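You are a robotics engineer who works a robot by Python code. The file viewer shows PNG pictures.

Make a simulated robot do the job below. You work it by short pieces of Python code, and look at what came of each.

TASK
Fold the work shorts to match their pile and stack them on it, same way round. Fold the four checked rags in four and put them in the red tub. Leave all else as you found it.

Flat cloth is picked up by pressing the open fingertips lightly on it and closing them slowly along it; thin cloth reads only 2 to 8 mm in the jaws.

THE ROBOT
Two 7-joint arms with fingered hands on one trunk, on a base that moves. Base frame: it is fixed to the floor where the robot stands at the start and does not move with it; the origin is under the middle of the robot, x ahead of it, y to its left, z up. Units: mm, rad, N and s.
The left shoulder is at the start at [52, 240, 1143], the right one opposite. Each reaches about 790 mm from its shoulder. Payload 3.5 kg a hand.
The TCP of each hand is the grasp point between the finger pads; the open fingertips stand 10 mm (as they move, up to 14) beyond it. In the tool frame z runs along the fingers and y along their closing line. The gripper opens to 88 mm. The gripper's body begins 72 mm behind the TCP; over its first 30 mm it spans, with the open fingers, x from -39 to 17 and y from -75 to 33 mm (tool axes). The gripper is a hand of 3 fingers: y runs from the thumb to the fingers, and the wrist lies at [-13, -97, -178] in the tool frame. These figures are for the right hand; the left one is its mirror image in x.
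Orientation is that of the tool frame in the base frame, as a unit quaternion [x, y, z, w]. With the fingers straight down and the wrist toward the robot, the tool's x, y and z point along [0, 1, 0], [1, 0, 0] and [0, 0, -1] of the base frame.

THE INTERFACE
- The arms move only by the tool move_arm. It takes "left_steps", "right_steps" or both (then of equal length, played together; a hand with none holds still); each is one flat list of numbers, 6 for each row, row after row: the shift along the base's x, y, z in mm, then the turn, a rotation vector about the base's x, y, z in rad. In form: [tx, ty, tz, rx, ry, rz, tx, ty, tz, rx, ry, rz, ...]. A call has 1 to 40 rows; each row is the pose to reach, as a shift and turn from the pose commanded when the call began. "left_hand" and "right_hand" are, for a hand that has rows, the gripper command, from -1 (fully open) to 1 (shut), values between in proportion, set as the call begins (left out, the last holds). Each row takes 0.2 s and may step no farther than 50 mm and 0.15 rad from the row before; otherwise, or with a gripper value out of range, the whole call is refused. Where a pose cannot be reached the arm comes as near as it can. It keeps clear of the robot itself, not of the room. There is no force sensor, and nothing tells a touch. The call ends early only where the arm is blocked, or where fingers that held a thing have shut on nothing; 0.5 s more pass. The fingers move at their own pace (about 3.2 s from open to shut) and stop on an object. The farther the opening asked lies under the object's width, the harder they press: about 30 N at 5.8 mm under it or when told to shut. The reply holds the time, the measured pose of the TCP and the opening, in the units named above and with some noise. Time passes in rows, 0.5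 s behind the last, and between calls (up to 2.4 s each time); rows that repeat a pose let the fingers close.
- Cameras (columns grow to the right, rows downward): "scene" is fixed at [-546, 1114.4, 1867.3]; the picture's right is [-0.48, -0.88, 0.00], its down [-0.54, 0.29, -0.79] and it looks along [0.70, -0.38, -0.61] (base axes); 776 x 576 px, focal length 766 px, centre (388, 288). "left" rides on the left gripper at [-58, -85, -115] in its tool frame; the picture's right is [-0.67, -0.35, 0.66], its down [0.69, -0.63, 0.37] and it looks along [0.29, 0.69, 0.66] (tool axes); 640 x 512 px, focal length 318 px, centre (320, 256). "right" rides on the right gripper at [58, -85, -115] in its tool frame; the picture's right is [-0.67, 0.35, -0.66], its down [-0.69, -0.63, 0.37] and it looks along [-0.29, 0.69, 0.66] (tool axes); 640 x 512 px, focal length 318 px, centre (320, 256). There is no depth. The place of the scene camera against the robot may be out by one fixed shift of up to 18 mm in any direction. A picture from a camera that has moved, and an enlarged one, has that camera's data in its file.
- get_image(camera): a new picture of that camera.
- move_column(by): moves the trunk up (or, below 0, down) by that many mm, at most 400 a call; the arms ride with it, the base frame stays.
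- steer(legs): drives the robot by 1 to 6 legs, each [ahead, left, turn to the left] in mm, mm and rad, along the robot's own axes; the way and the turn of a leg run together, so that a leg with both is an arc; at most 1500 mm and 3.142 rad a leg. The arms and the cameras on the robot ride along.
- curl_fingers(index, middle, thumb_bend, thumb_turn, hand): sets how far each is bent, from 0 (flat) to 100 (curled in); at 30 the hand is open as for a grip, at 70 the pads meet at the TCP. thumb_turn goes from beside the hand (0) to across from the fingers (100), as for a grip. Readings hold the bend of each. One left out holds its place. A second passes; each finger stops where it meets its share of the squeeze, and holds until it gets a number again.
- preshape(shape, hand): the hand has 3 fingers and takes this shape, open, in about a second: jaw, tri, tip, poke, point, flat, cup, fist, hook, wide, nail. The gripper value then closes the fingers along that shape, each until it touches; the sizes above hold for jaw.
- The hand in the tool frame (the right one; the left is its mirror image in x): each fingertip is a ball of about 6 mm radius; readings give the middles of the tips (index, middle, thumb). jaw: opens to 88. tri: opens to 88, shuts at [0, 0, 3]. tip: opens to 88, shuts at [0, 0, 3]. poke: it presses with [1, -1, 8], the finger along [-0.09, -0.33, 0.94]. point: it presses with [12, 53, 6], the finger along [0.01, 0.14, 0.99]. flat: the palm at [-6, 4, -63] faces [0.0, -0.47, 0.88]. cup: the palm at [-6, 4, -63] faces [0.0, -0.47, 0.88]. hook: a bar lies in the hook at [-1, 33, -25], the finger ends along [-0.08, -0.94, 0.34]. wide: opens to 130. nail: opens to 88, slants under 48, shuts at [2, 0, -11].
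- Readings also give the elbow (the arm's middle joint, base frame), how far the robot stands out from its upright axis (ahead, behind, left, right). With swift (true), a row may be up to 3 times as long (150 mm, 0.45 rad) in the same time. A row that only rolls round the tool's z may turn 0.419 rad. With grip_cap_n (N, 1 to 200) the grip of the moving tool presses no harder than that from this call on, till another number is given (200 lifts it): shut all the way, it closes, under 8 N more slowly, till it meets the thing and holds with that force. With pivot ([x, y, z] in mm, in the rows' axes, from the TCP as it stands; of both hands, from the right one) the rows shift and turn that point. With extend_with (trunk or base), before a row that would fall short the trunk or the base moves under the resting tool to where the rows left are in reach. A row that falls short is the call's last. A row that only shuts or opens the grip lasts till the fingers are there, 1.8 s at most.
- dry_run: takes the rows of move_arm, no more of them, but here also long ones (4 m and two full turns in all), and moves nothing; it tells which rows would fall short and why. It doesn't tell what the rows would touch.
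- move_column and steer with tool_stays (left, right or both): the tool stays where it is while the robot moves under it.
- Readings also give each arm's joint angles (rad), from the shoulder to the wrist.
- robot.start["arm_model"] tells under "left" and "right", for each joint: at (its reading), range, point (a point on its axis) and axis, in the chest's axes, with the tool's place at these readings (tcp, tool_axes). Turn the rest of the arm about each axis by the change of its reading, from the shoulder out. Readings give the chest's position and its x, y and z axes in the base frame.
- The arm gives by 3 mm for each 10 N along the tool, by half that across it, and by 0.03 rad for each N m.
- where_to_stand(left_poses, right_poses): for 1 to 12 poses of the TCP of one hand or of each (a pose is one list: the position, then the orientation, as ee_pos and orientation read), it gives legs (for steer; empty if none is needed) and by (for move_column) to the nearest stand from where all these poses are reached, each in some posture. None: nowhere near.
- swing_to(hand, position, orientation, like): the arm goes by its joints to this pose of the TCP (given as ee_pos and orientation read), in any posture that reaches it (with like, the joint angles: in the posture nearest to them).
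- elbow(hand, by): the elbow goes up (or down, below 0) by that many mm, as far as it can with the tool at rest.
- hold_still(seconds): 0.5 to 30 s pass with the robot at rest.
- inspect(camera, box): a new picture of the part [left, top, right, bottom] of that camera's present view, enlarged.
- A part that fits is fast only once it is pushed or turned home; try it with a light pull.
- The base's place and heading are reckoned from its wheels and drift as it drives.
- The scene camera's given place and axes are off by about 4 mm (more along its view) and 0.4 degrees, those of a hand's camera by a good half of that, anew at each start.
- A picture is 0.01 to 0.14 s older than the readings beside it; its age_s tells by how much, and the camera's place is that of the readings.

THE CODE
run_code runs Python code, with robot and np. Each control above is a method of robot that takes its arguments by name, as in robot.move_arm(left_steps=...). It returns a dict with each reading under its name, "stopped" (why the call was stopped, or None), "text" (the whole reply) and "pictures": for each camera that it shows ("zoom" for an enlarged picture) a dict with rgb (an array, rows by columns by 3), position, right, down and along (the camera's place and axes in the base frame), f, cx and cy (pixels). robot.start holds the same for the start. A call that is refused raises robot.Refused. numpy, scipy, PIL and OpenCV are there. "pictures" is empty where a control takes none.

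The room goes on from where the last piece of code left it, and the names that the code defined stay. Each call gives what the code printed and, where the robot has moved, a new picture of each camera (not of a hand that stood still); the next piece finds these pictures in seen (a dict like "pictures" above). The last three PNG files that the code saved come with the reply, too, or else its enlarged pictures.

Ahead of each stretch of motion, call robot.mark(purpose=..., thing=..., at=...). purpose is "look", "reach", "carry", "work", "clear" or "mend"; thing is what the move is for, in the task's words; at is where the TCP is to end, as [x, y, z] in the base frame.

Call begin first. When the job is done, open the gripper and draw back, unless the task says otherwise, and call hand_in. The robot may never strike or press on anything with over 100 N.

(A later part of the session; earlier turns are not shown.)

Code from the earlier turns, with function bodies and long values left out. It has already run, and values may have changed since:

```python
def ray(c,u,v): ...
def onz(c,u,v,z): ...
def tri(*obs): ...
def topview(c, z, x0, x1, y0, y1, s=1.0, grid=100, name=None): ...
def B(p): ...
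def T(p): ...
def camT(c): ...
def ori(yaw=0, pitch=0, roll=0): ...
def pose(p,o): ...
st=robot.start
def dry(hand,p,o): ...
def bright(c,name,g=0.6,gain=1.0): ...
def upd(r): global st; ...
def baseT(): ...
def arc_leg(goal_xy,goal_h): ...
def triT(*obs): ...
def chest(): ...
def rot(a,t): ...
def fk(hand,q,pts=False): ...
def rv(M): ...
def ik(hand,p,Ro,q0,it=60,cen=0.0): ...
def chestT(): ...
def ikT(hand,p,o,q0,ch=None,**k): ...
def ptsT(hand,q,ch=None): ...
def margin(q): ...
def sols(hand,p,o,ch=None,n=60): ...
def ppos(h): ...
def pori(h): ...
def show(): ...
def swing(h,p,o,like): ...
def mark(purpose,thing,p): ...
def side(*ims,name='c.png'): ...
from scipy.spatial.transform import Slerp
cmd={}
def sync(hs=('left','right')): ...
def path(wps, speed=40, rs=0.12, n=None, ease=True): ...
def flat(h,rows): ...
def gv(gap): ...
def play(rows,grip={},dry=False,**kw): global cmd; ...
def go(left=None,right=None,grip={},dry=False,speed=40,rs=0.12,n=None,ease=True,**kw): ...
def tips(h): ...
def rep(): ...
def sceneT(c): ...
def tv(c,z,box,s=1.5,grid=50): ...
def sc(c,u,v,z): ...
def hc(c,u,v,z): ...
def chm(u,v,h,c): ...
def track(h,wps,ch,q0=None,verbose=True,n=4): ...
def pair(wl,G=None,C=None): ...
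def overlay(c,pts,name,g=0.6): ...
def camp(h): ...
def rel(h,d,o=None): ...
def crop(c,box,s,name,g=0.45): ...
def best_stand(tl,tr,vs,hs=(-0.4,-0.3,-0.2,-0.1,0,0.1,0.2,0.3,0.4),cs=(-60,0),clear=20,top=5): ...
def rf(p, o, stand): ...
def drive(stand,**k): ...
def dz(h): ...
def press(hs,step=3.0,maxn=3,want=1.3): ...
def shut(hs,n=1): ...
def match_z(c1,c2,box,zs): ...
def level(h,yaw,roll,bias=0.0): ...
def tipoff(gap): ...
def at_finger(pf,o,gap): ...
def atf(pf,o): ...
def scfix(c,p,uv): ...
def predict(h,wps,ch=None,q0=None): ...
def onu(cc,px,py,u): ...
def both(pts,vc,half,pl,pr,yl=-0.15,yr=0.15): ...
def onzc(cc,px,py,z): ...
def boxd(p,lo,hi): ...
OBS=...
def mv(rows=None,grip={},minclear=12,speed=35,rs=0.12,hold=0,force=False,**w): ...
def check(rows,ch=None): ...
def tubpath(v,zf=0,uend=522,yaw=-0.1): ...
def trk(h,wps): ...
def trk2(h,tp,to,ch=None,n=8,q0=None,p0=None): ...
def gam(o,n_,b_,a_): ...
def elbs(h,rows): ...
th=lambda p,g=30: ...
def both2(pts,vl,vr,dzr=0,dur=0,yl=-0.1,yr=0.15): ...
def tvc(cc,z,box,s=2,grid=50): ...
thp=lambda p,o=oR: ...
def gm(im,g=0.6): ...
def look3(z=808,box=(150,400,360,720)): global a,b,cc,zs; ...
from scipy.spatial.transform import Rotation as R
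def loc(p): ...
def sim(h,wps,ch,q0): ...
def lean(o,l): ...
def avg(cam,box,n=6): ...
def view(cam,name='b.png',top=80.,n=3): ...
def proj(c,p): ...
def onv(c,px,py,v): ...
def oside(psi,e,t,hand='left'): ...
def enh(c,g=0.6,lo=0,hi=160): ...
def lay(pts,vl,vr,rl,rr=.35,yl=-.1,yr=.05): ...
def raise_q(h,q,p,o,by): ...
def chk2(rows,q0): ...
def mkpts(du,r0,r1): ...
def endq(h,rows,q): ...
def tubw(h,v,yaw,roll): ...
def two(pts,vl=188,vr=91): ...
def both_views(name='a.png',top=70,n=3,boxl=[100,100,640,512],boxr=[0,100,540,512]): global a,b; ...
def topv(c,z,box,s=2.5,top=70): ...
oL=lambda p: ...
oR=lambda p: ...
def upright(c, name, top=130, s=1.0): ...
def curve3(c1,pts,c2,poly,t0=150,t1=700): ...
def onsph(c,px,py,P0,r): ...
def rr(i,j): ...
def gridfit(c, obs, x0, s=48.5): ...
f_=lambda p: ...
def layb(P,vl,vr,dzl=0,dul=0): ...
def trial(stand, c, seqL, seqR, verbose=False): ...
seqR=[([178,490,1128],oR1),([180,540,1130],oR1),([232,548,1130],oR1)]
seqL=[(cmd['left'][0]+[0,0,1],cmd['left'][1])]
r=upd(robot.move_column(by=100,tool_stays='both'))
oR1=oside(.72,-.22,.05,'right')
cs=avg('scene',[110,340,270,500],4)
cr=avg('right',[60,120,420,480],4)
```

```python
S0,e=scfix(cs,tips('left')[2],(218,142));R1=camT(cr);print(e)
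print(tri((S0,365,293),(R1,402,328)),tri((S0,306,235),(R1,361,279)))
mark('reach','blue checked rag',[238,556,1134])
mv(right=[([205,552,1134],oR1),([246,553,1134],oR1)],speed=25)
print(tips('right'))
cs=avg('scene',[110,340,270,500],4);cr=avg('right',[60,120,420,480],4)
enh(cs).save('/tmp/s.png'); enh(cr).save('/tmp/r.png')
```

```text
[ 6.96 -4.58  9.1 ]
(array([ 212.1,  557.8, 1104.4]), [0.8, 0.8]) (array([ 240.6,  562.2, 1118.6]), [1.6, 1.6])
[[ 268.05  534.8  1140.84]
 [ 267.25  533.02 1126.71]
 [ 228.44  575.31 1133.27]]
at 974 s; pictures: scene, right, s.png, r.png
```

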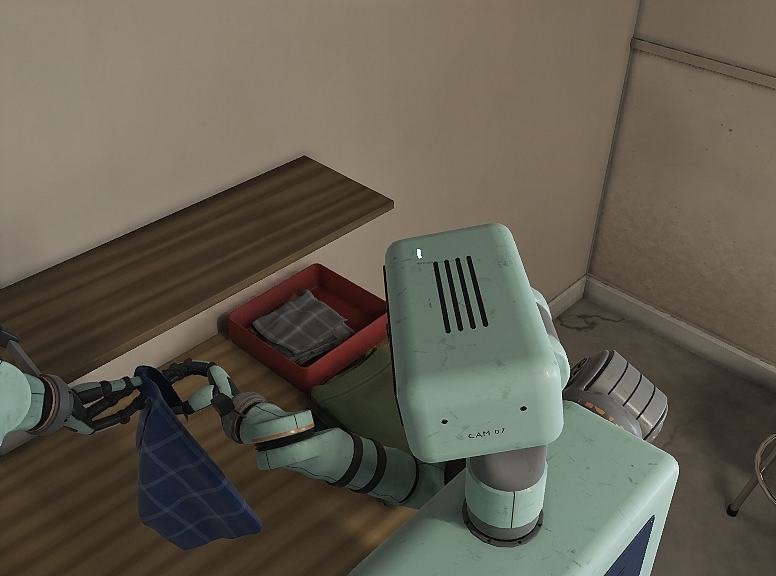

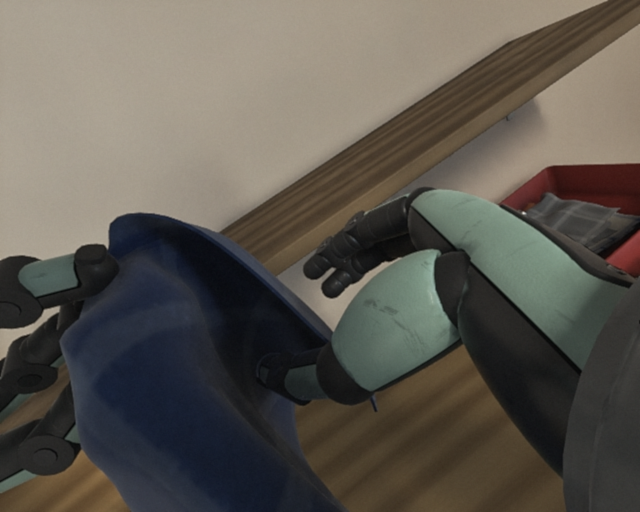

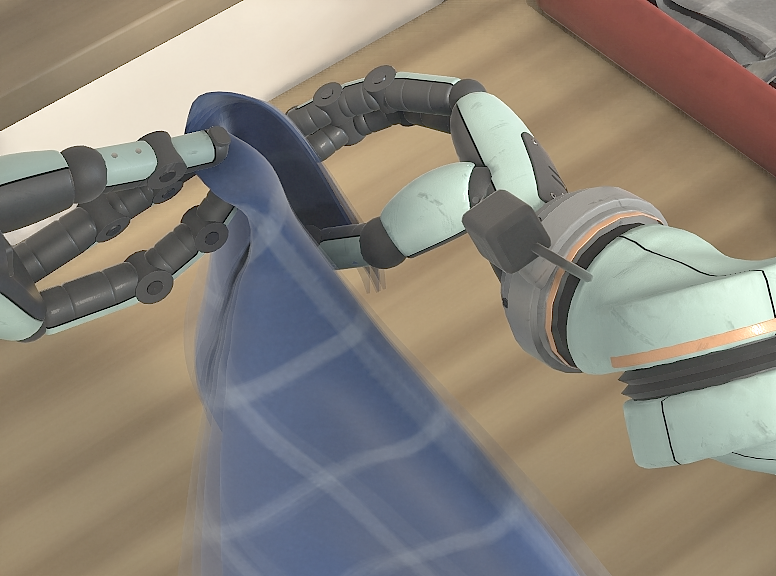

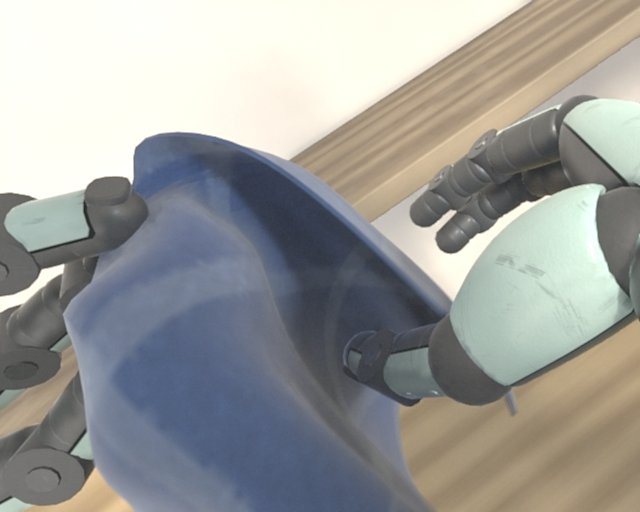

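```python
oL2=oside(-1.95,-.75,-.15);oR2=oside(1.65,-.85,0,'right')
mid=lambda a,b,s:Slerp([0,1],R.concatenate([a,b]))(s)
pl=np.array([210,605,1195.]);pl0=cmd['left'][0]
W=dict(left=[((pl+pl0)/2,mid(cmd['left'][1],oL2,.5)),(pl,oL2)],right=[((pl+pl0)/2+[22,-62,-60],mid(cmd['right'][1],oR2,.5)),(pl+[8,-66,-64],oR2)])
rows=path(W,35,.12);print(len(rows['left']),chk2(rows,{}))
mark('mend','blue checked rag',pl+[8,-66,-64])
play({'right':[cmd['right']]},{'right':1},grip_cap_n=14)
rep()
cr=avg('right',[160,120,520,480],3);enh(cr).save('/tmp/r.png')
```

```text
14 ([(124, 'left', 'knuckle', 'shelf', 6), (113, 'right', 'elbow', 'pile', 2)], {'left': (np.float64(1264.0), array([ -21.,  971., 1264.])), 'right': (np.float64(998.0), array([   7.,  196., 1104.]))}, {'left': (0.37, np.float64(0.1)), 'right': (0.43, np.float64(0.0))})
left cmd z 1193.9 dev [-0.   1.4  0.9] gap 0.0 [70.0, 69.0, 70.0, 100.0] tips z [1194.3 1188.8 1203.4] rot [-3.  1. -3.]
right cmd z 1134.0 dev [0.1 0.  1.2] gap 0.0 [70.0, 71.0, 70.0, 100.0] tips z [1136.3 1124.6 1133.8] rot [-5. -1.  1.]
at 978 s; pictures: scene, right, r.png
```

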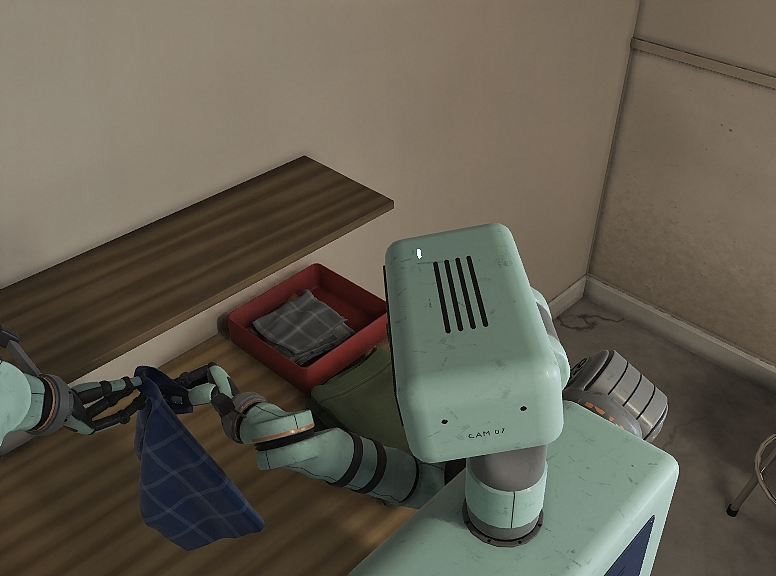

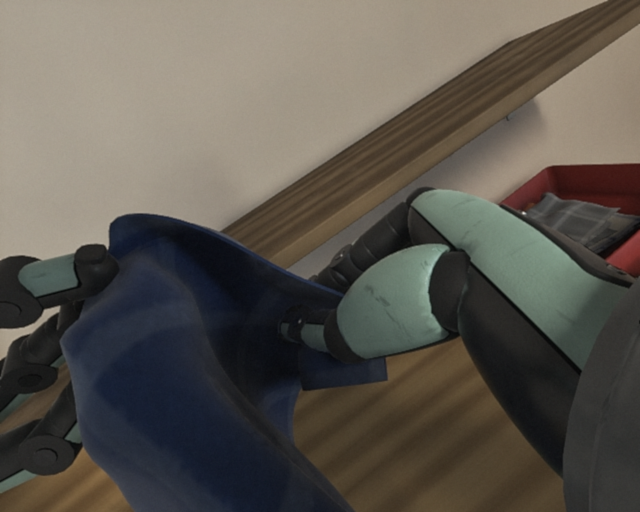

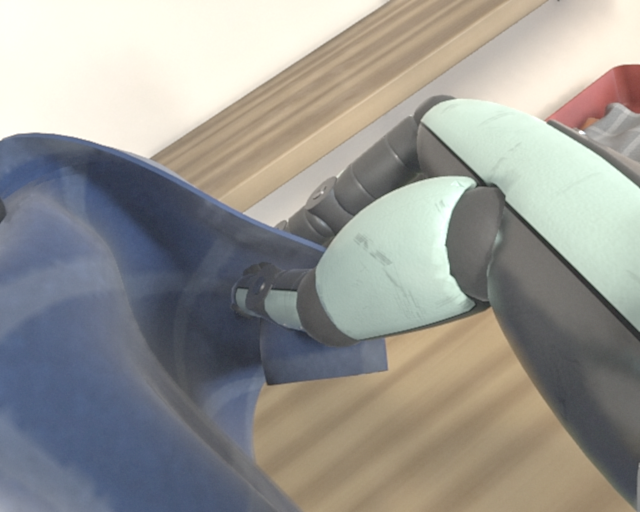

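```python
mv(rows)
rep();print(tips('left'),tips('right'))
cs=avg('scene',[110,340,290,520],4);cr=avg('right',[60,120,460,512],4);cl=avg('left',[200,200,560,512],4)
enh(cs).save('/tmp/s.png'); enh(cr).save('/tmp/r.png'); enh(cl).save('/tmp/l.png')
```

```text
left cmd z 1195.0 dev [-0.3  1.5  0.8] gap 0.0 [70.0, 69.0, 70.0, 100.0] tips z [1199.1 1182.9 1193.9] rot [-1. -2. -3.]
right cmd z 1131.0 dev [ 0.1 -0.1  1.5] gap 0.0 [70.0, 72.0, 70.0, 100.0] tips z [1132.4 1123.5 1131. ] rot [ 2. -3. -3.]
[[ 209.44  599.15 1199.1 ]
 [ 212.72  609.93 1182.94]
 [ 199.63  606.34 1193.94]] [[ 219.84  543.47 1132.44]
 [ 217.01  533.52 1123.47]
 [ 212.27  541.45 1131.02]]
at 984 s; pictures: scene, right, left, s.png, r.png, l.png
```

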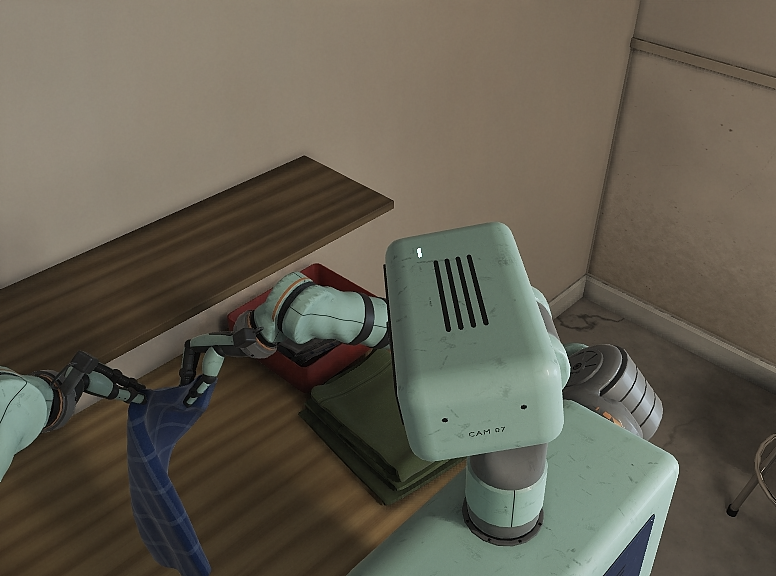

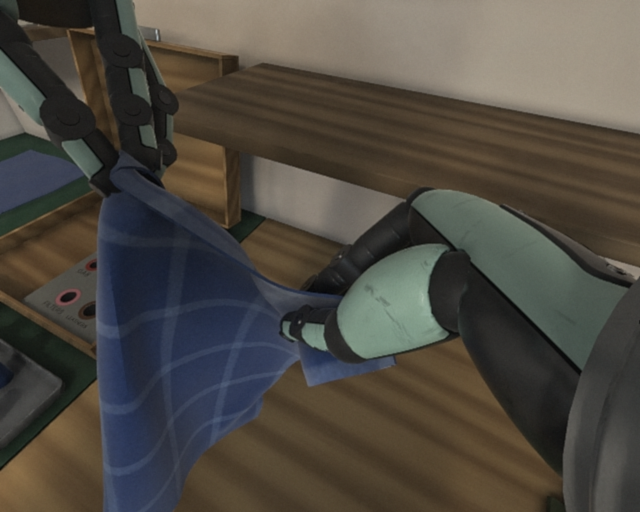

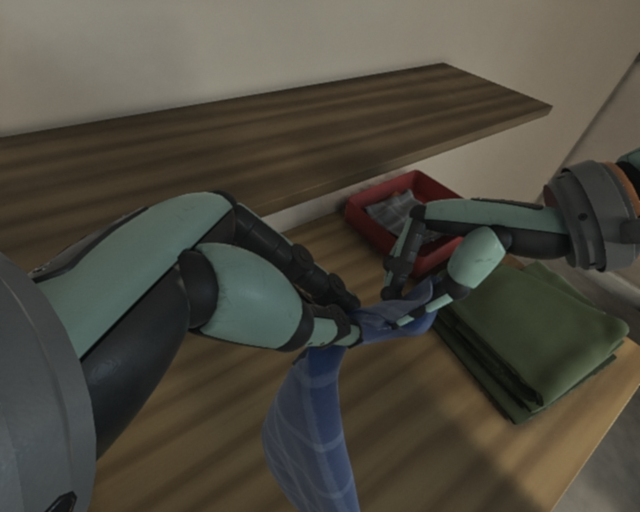

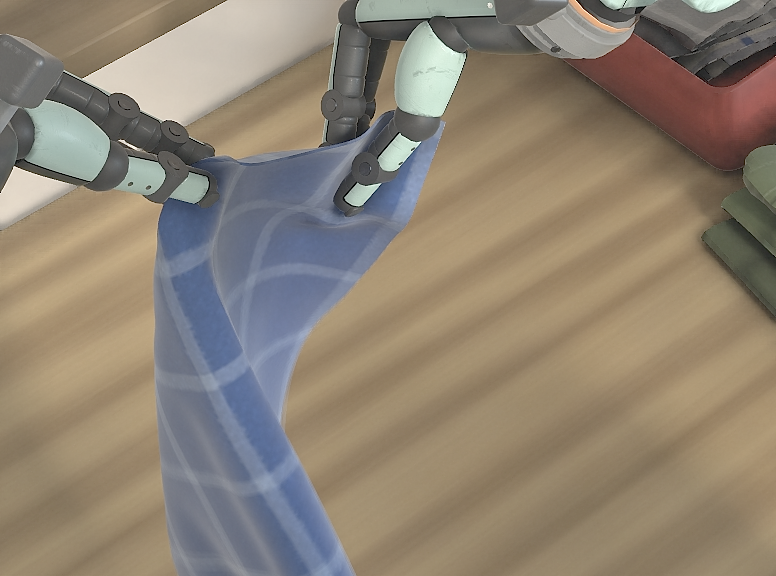

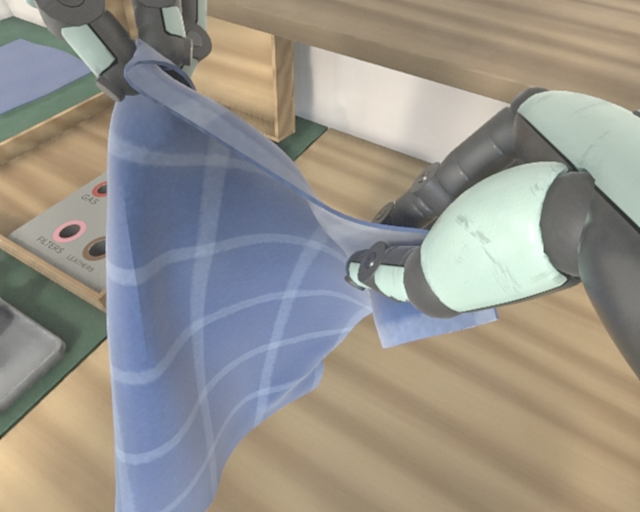

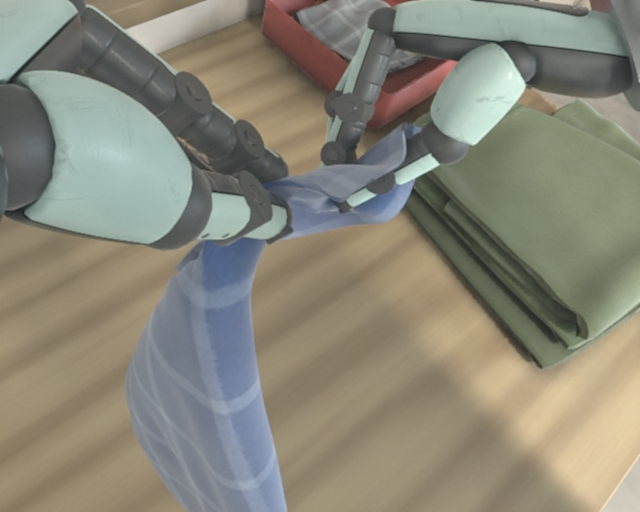

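```python
print(OBS)
def W2(pts,dv=-103,dz=-22):
    return dict(left=[([u,v,z],ori(-.15,p,-.85)) for u,v,z,p in pts],right=[([u,v+dv,z+dz],ori(.05,p,.3)) for u,v,z,p in pts])
E0=120
P1=[(E0+15,600,1135,.15),(E0,600,1088,.15),(E0+29,593,1060,.12),(E0+62,583,1031,.1),(E0+91,573,1006,.08),(E0+165,552,938,0)]
P2=[(E0+162,585,916,0),(E0+160,625,888,0),(E0+175,658,866,0)]
rows=path(W2(P1+P2),35,.12);print(len(rows['left']))
for c in (100,50,0,-50):
    ch=chm(-278,518,0,c);out={}
    for h in rows:
        q=np.array(st[h+'_joint angles'])
        for s in np.linspace(0,1,6)[1:]: q,e,a=ikT(h,*cmd[h],q,chm(-278,518,0,100+(c-100)*s),it=20)
        mg=9;em=0;E=[]
        for p,o in rows[h]:
            q,e,a=ikT(h,p,o,q,ch,it=20);mg=min(mg,margin(q));em=max(em,e+100*a);E.append(ptsT(h,q,ch)[3].round())
        out[h]=(round(mg,2),round(em,1),E[5],E[-1],q.round(2))
    print(c,out)
print(chk2(rows,{}))
```

```text
{'table': ([-20, -20, 760], [640, 1800, 802]), 'pile': ([30, -20, 800], [340, 320, 858]), 'tub': ([350, 0, 800], [610, 255, 862]), 'shelf': ([375, -15, 1100], [640, 856, 1121]), 'bottles': ([25, 870, 800], [175, 1230, 872]), 'case': ([205, 865, 800], [560, 1250, 855]), 'lid': ([535, 865, 800], [640, 1250, 1160]), 'wall': ([635, -500, 0], [700, 2000, 2500])}
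17
100 {'left': (0.18, np.float64(0.1), array([-102., 1011., 1182.]), array([ -36.,  887., 1080.]), array([ 0.76,  0.63, -0.88,  0.97,  2.23, -0.64, -0.03])), 'right': (0.21, np.float64(0.0), array([  -2.,  154., 1120.]), array([   7.,  288., 1085.]), array([ 0.98,  0.19, -1.07,  0.95,  0.75, -0.89,  1.38]))}
50 {'left': (0.09, np.float64(0.1), array([ -84., 1020., 1175.]), array([ -25.,  932., 1063.]), array([ 0.85,  0.84, -0.99,  1.28,  2.13, -0.52,  0.22])), 'right': (0.13, np.float64(0.0), array([  40.,  155., 1125.]), array([  27.,  259., 1037.]), array([ 1.03,  0.3 , -1.01,  1.23,  0.81, -1.13,  1.5 ]))}
0 {'left': (0.02, np.float64(0.1), array([ -74., 1024., 1169.]), array([ -14.,  961., 1050.]), array([ 0.96,  1.01, -1.04,  1.5 ,  2.  , -0.46,  0.48])), 'right': (0.09, np.float64(0.0), array([  70.,  157., 1136.]), array([ 48., 244., 993.]), array([ 1.09,  0.37, -0.94,  1.44,  0.9 , -1.35,  1.59]))}
-50 {'left': (0.0, np.float64(15.0), array([ -68., 1026., 1154.]), array([  -3.,  986., 1027.]), array([ 1.05,  1.17, -1.  ,  1.72,  1.84, -0.49,  0.78])), 'right': (0.08, np.float64(0.0), array([  93.,  161., 1146.]), array([ 78., 234., 948.]), array([ 1.19,  0.43, -0.87,  1.63,  1.02, -1.58,  1.72]))}
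([(70, 'left', 'wrist', 'bottles', 16), (81, 'right', 'knuckle', 'table', 16)], {'left': (np.float64(1079.0), array([ -34.,  895., 1079.])), 'right': (np.float64(1080.0), array([   8.,  286., 1084.]))}, {'left': (0.16, np.float64(0.1)), 'right': (0.19, np.float64(0.0))})
at 984 s; pictures: none, as the robot has not moved
```

```python
mark('work','blue checked rag',[135,600,1125])
mv(**W2([(135,600,1125,.15)],dv=-100))
rep()
cs=avg('scene',[110,380,306,576],4);cr=avg('right',[0,120,460,512],4);cl=avg('left',[150,200,560,512],4)
enh(cs).save('/tmp/s.png'); enh(cr).save('/tmp/r.png'); enh(cl).save('/tmp/l.png')
```

```text
left cmd z 1125.0 dev [-0.3  0.6  1.4] gap 0.0 [70.0, 69.0, 70.0, 100.0] tips z [1130.3 1114.3 1122.2] rot [-1. -4. -2.]
right cmd z 1103.0 dev [0.3 0.2 1. ] gap 0.0 [70.0, 72.0, 70.0, 100.0] tips z [1102.4 1097.8 1100.6] rot [-2. -3.  4.]
at 990 s; pictures: scene, right, left, s.png, r.png, l.png
```

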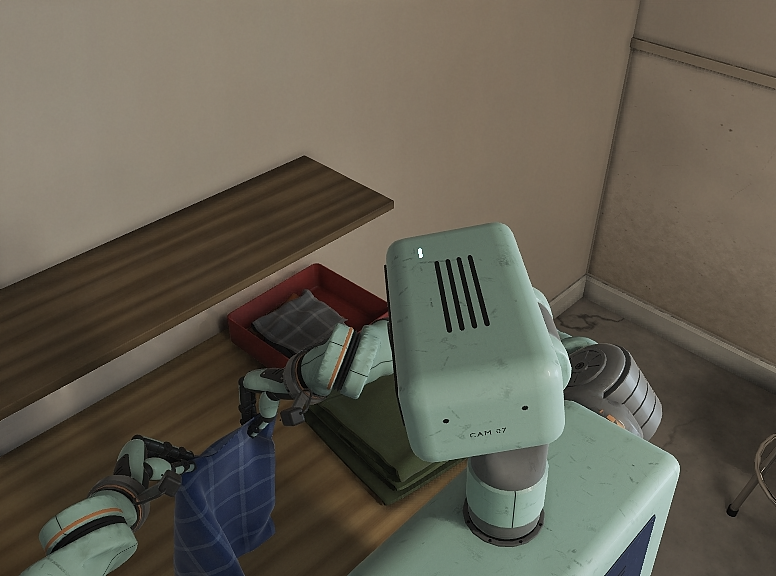

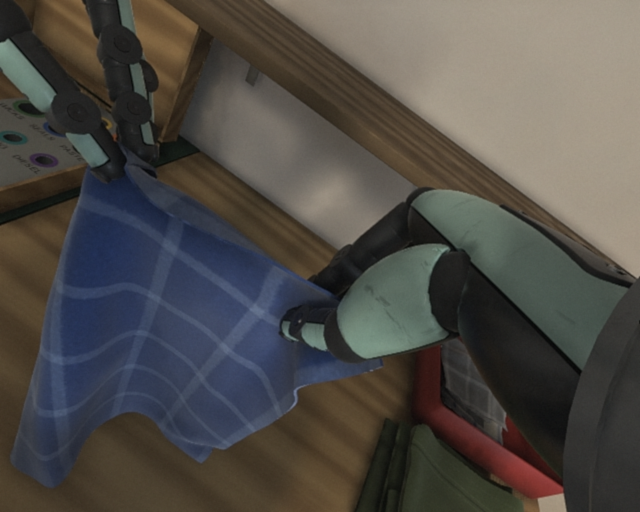

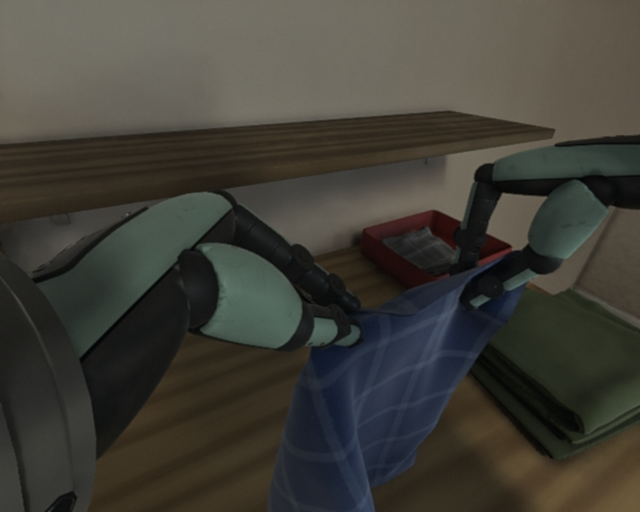

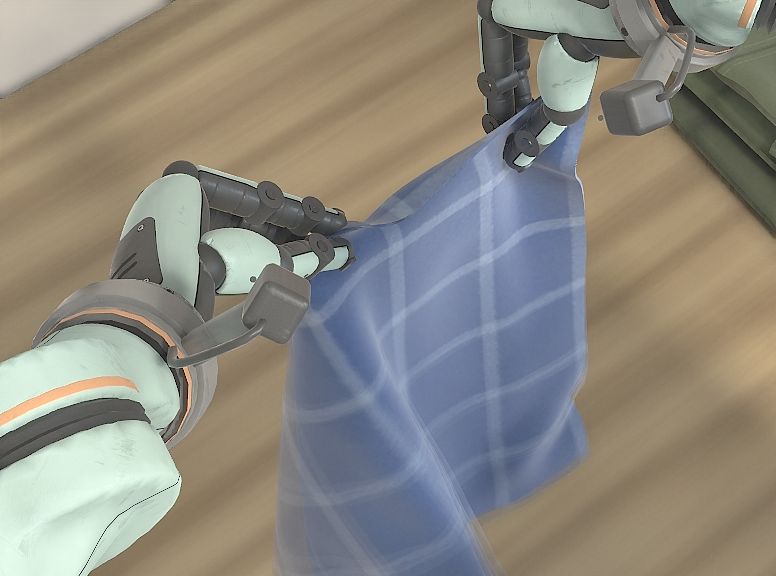

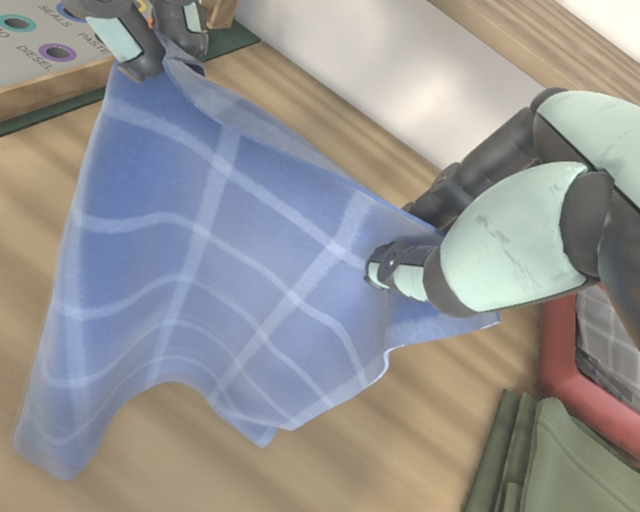

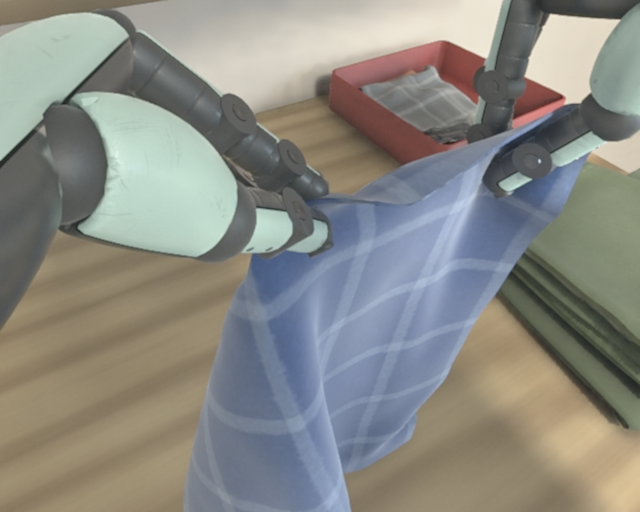

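```python
S0,e=scfix(cs,tips('left')[2],(345,255));R1=camT(cr);L1=camT(cl);print(e)
print(tri((S0,585,457),(R1,262,446)),tri((L1,412,437),(R1,262,446)),tri((S0,575,405),(R1,290,428)))
for z in(830,850,870):print(z,onz(R1,15,442,z),onz(R1,72,478,z),onz(R1,175,382,z),onz(R1,262,446,z))
```

```text
[10.07 -4.07  9.54]
(array([138.8, 488.5, 852.2]), [2.3, 2.3]) (array([134.2, 487.7, 863.1]), [0.2, 0.2]) (array([150.6, 481.1, 877.9]), [3.7, 3.7])
830 [ 73.11 619.98 830.  ] [ 73.54 577.88 830.  ] [146.9  568.98 830.  ] [143.69 484.99 830.  ]
850 [ 70.92 614.66 850.  ] [ 71.32 574.74 850.  ] [140.88 566.3  850.  ] [137.85 486.66 850.  ]
870 [ 68.73 609.34 870.  ] [ 69.11 571.6  870.  ] [134.87 563.62 870.  ] [132.   488.33 870.  ]
at 990 s; pictures: none, as the robot has not moved
```

```python
def W2(pts,dv=-101,dz=-22,rl=-1.0):
    return dict(left=[([u,v,z],ori(-.15,p,rl)) for u,v,z,p in pts],right=[([u,v+dv,z+dz],ori(.05,p,.3)) for u,v,z,p in pts])
P1=[(135,600,1078,.15),(165,595,1046,.12),(205,586,1016,.1),(245,574,986,.05),(312,556,935,0)]
rows=path(W2(P1),35,.12);print(chk2(rows,{}))
mark('work','blue checked rag',[312,556,935])
mv(rows)
rep()
cs=avg('scene',[130,380,326,576],4);cr=avg('right',[0,120,460,512],4);cl=avg('left',[100,200,560,512],4)
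enh(cs).save('/tmp/s.png'); enh(cr).save('/tmp/r.png'); enh(cl).save('/tmp/l.png')
```

```text
([(94, 'left', 'back', 'shelf', 7), (86, 'right', 'back', 'shelf', 7)], {'left': (np.float64(1157.0), array([  56.,  832., 1214.])), 'right': (np.float64(1106.0), array([   9.,  191., 1112.]))}, {'left': (0.22, np.float64(0.1)), 'right': (0.24, np.float64(0.0))})
left cmd z 935.0 dev [0.5 0.1 0.8] gap 0.0 [70.0, 69.0, 70.0, 100.0] tips z [940.5 922.7 933.5] rot [ 4. -2.  3.]
right cmd z 913.0 dev [ 0.8 -0.3  0.8] gap 0.0 [70.0, 72.0, 70.0, 100.0] tips z [911.8 907.8 911.2] rot [-5. -4.  6.]
at 992 s; pictures: scene, right, left, s.png, r.png, l.png
```

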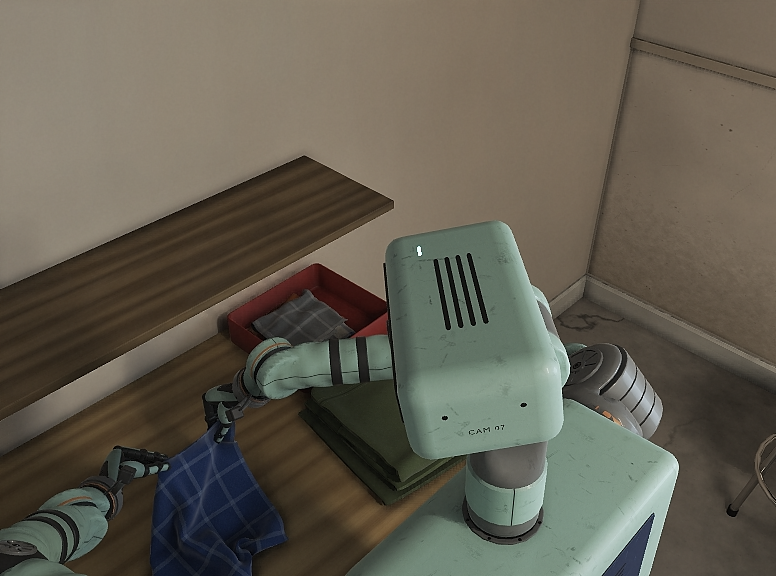

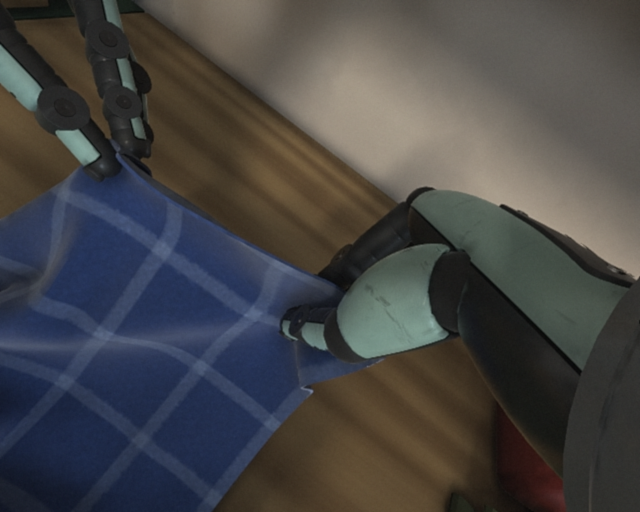

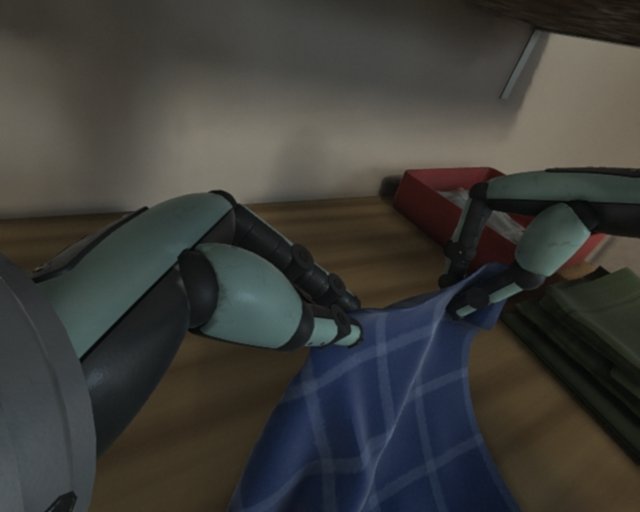

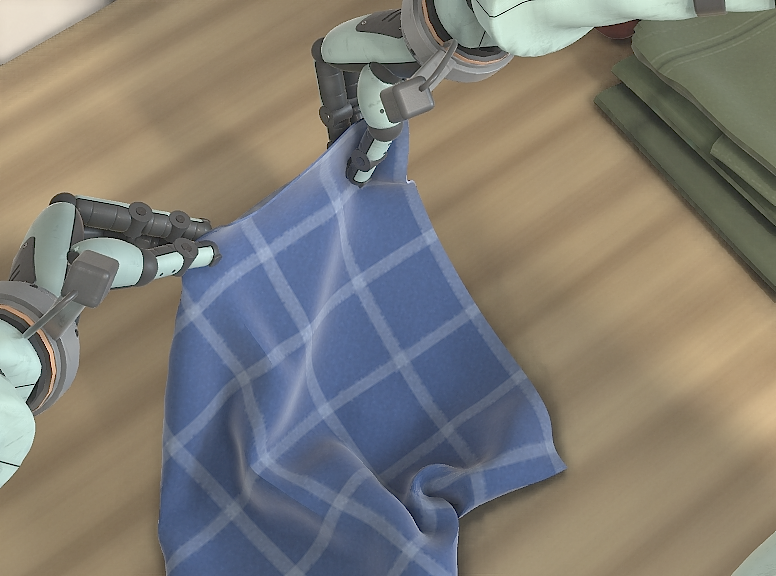

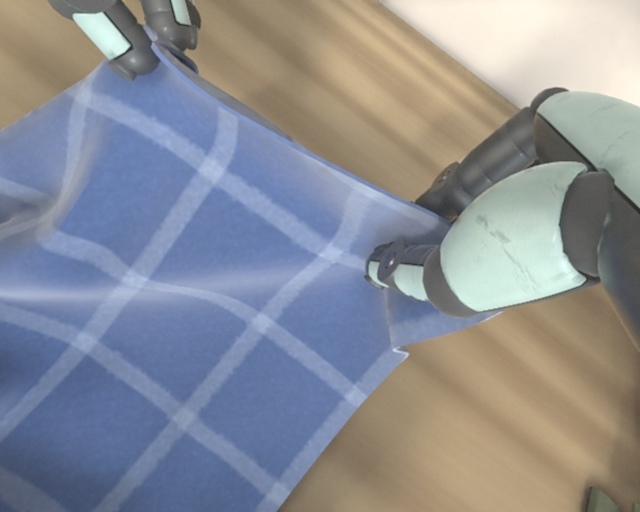

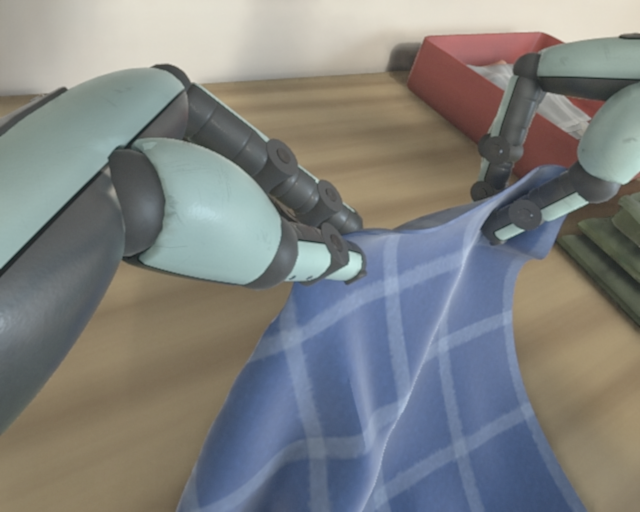

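```python
cs=avg('scene',[140,480,300,576],6)
enh(cs,g=.7,hi=130).save('/tmp/s.png')
S0=sceneT(cs);S0['position']=S0['position']+np.array([8,-4,9.])
cf=avg('scene',[100,380,360,576],4);Sf=sceneT(cf);Sf['position']=Sf['position']+np.array([8,-4,9.])
Sf['rgb']=cf['rgb']
im=topv(Sf,806,(60,400,380,700));im.save('/tmp/t.png') if hasattr(im,'save') else print(type(im))
```

```text
at 992 s; pictures: s.png, t.png
```

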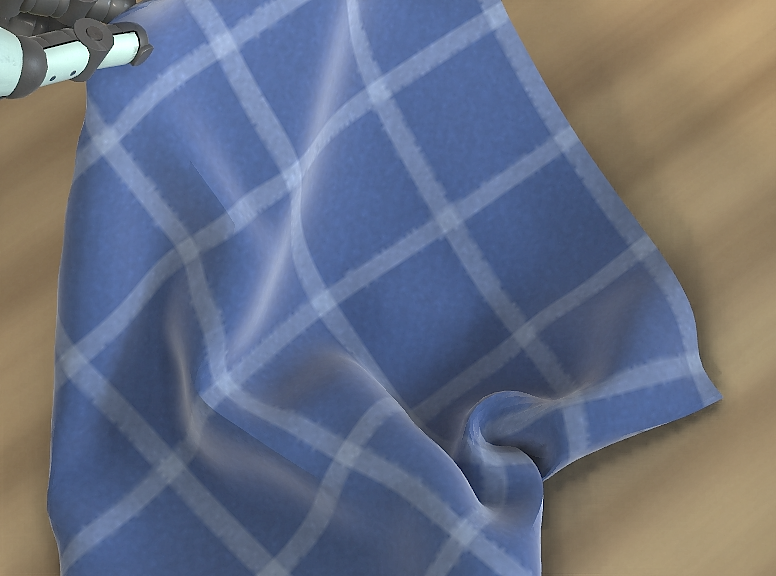

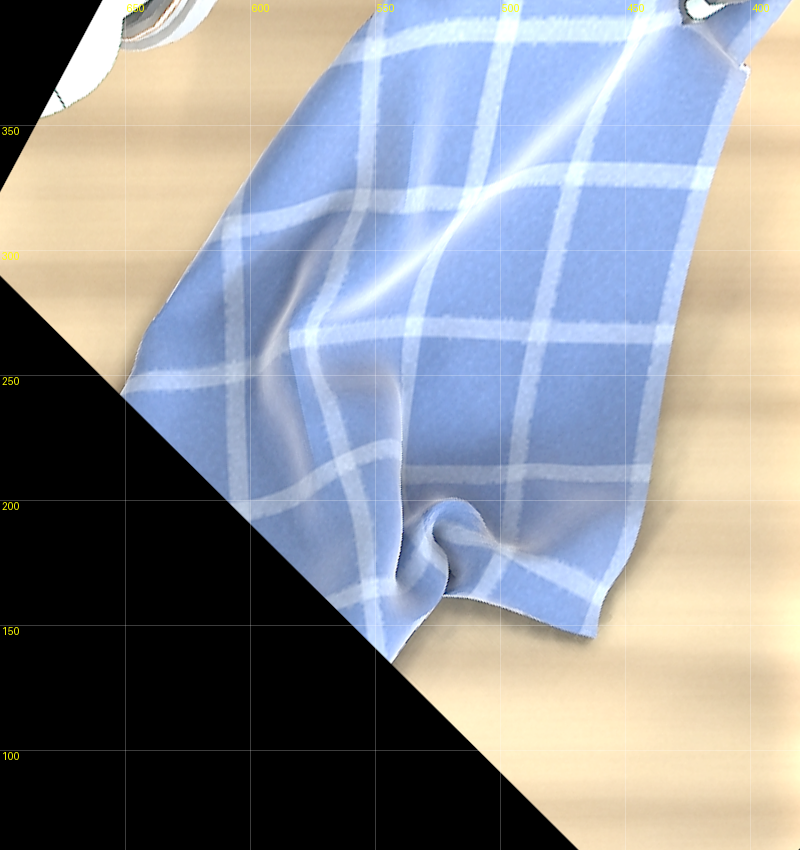

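```python
P2=[(310,590,912,0),(308,640,890,0),(310,690,872,0),(318,715,866,0)]
rows=path(W2(P2),25,.12);print(chk2(rows,{}))
mark('work','blue checked rag',[318,715,866])
mv(rows)
rep()
cr=avg('right',[0,60,500,512],4);cl=avg('left',[100,150,600,512],4)
enh(cr).save('/tmp/r.png'); enh(cl).save('/tmp/l.png')
```

```text
([(42, 'left', 'wrist', 'case', 8), (81, 'right', 'knuckle', 'table', 8)], {'left': (np.float64(1133.0), array([  26.,  845., 1133.])), 'right': (np.float64(1093.0), array([   6.,  394., 1122.]))}, {'left': (0.32, np.float64(0.2)), 'right': (0.27, np.float64(0.1))})
left cmd z 866.0 dev [0.9 0.7 0.6] gap 0.0 [70.0, 69.0, 70.0, 100.0] tips z [871.3 853.5 864.3] rot [ 1. -3.  4.]
right cmd z 844.0 dev [1.7 1.7 0.5] gap 0.0 [70.0, 72.0, 70.0, 100.0] tips z [842.5 838.5 841.9] rot [-5. -3.  4.]
at 995 s; pictures: scene, right, left, r.png, l.png
```

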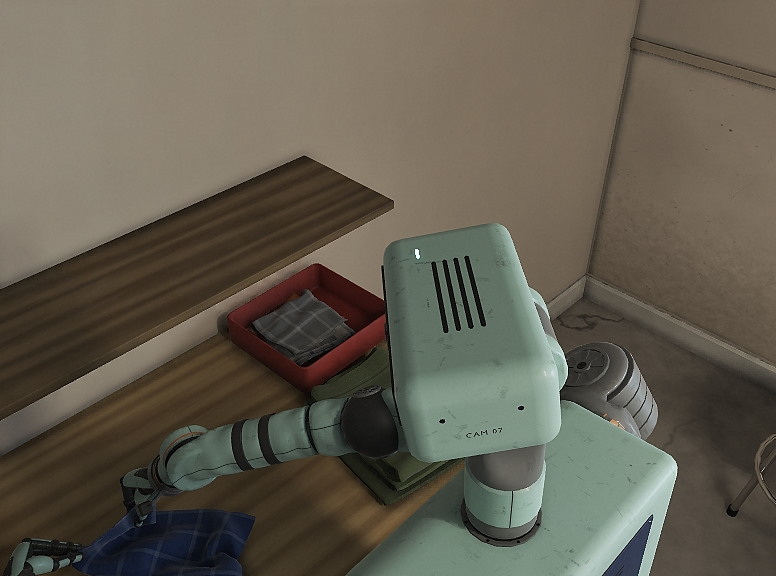

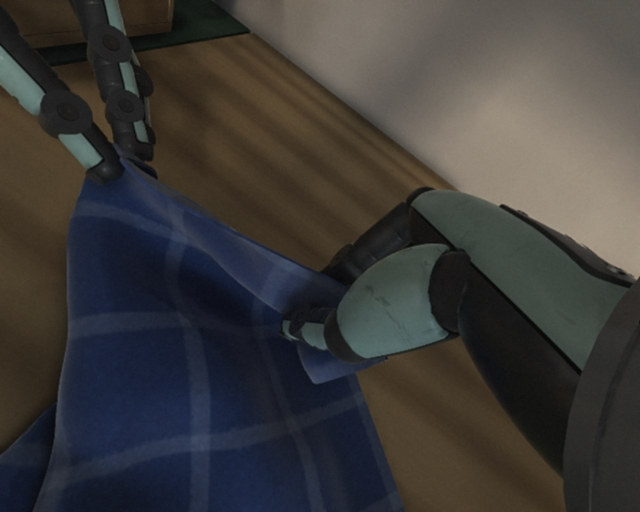

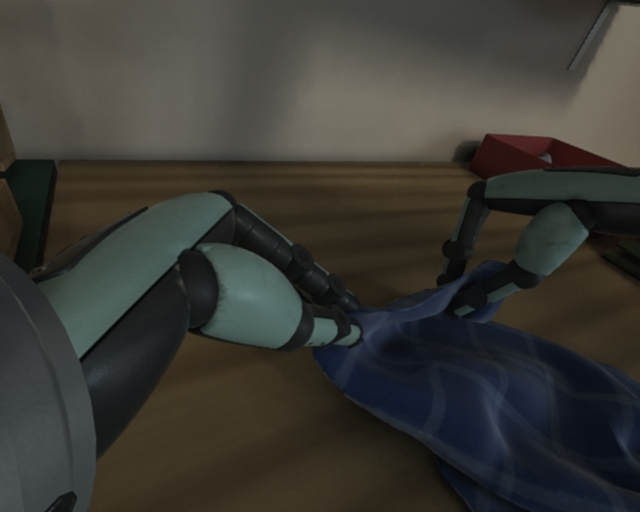

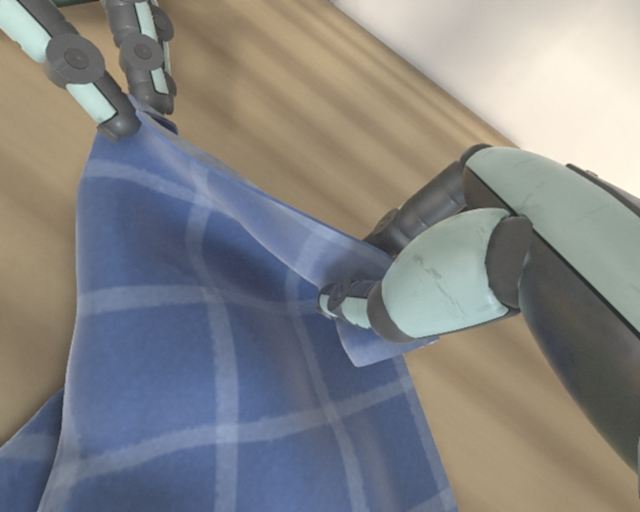

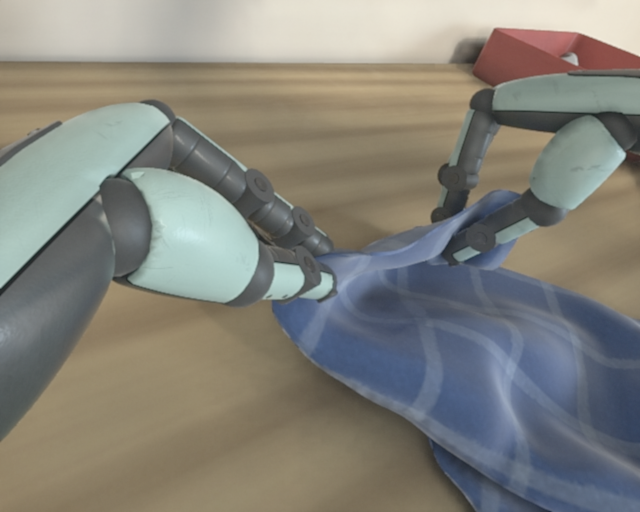

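```python
pl=np.array([200,600,1195.])
def plan(psi,e,t2,pl=pl):
    L=[([290,690,940],ori(-.15,0,-1.0)),([230,630,1100],ori(-.2,.1,-.95)),(pl,oside(-1.8,e,.6)),(pl,oside(psi,e,1.3)),(pl,oside(psi,e,t2))]
    Rr=[([290,589,918],ori(.05,0,.3)),([230,534,1070],ori(.05,.1,.45)),(pl+[-5,-75,-52],oside(1.65,-.85,0,'right')),(pl+[-25,-58,-60],oside(1.8,-.5,0,'right')),(pl+[-45,-32,-62],oside(1.95,-.25,0,'right'))]
    return dict(left=L,right=Rr)
for psi,e,t2 in [(-2.0,-.6,2.0),(-1.8,-.5,2.2),(-1.6,-.5,2.4),(-1.6,-.3,2.4),(-1.4,-.4,2.6)]:
    rows=path(plan(psi,e,t2),35,.12)
    print((psi,e,t2),len(rows['left']),chk2(rows,{}),check(rows)[1]['left'][0].round(2))
```

```text
(-2.0, -0.6, 2.0) 26 ([(57, 'left', 'wrist', 'case', 0), (80, 'right', 'knuckle', 'shelf', 5)], {'left': (np.float64(1165.0), array([  59.,  842., 1277.])), 'right': (np.float64(1066.0), array([ -38.,  158., 1066.]))}, {'left': (0.36, np.float64(0.1)), 'right': (0.41, np.float64(0.1))}) [ 1.56  0.71 -1.61  0.84 -0.63  2.32  0.15]
(-1.8, -0.5, 2.2) 27 ([(57, 'left', 'wrist', 'case', 0), (80, 'right', 'knuckle', 'shelf', 5)], {'left': (np.float64(1165.0), array([  47.,  875., 1272.])), 'right': (np.float64(1065.0), array([ -38.,  159., 1065.]))}, {'left': (0.36, np.float64(0.1)), 'right': (0.41, np.float64(0.1))}) [ 1.5   0.82 -1.53  1.01 -0.49  2.08  0.11]
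(-1.6, -0.5, 2.4) 28 ([(57, 'left', 'wrist', 'case', 0), (80, 'right', 'knuckle', 'shelf', 5)], {'left': (np.float64(1165.0), array([  32.,  903., 1287.])), 'right': (np.float64(1065.0), array([ -38.,  158., 1065.]))}, {'left': (0.36, np.float64(0.1)), 'right': (0.41, np.float64(0.1))}) [ 1.52  0.94 -1.54  1.2  -0.39  1.82  0.08]
(-1.6, -0.3, 2.4) 29 ([(57, 'left', 'wrist', 'case', 0), (80, 'right', 'knuckle', 'shelf', 5)], {'left': (np.float64(1165.0), array([  31.,  905., 1250.])), 'right': (np.float64(1065.0), array([ -38.,  159., 1065.]))}, {'left': (0.36, np.float64(0.1)), 'right': (0.41, np.float64(0.1))}) [ 1.38  0.9  -1.4   1.17 -0.38  1.88 -0.04]
(-1.4, -0.4, 2.6) 30 ([(57, 'left', 'wrist', 'case', 0), (80, 'right', 'knuckle', 'shelf', 5)], {'left': (np.float64(1165.0), array([  13.,  931., 1286.])), 'right': (np.float64(1065.0), array([ -38.,  159., 1065.]))}, {'left': (0.36, np.float64(0.1)), 'right': (0.41, np.float64(0.1))}) [ 1.47  1.04 -1.49  1.37 -0.29  1.58 -0.02]
at 995 s; pictures: none, as the robot has not moved
```

```python
W=plan(-1.7,-.55,2.3)
W={h:W[h][:4] for h in W}
rows=path(W,38,.13);print(len(rows['left']),chk2(rows,{}))
mark('mend','blue checked rag',W['right'][-1][0])
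mv(rows)
rep()
cs=avg('scene',[110,340,310,560],4);cr=avg('right',[0,60,500,512],4);cl=avg('left',[100,150,600,512],4)
enh(cs).save('/tmp/s.png');enh(cr).save('/tmp/r.png'); enh(cl).save('/tmp/l.png')
```

```text
18 ([(58, 'left', 'wrist', 'case', 0), (81, 'right', 'knuckle', 'shelf', 5)], {'left': (np.float64(1166.0), array([  -7.,  951., 1317.])), 'right': (np.float64(1098.0), array([ -24.,  139., 1098.]))}, {'left': (0.37, np.float64(0.1)), 'right': (0.42, np.float64(0.1))})
left cmd z 1195.0 dev [-0.   1.6  1.4] gap 0.0 [70.0, 69.0, 70.0, 100.0] tips z [1197.8 1193.5 1186.5] rot [-7.  3. -1.]
right cmd z 1135.0 dev [0.9 0.7 1.6] gap 0.0 [70.0, 72.0, 70.0, 100.0] tips z [1137.2 1125.6 1136.3] rot [ 2. -1. -1.]
at 1001 s; pictures: scene, right, left, s.png, r.png, l.png
```

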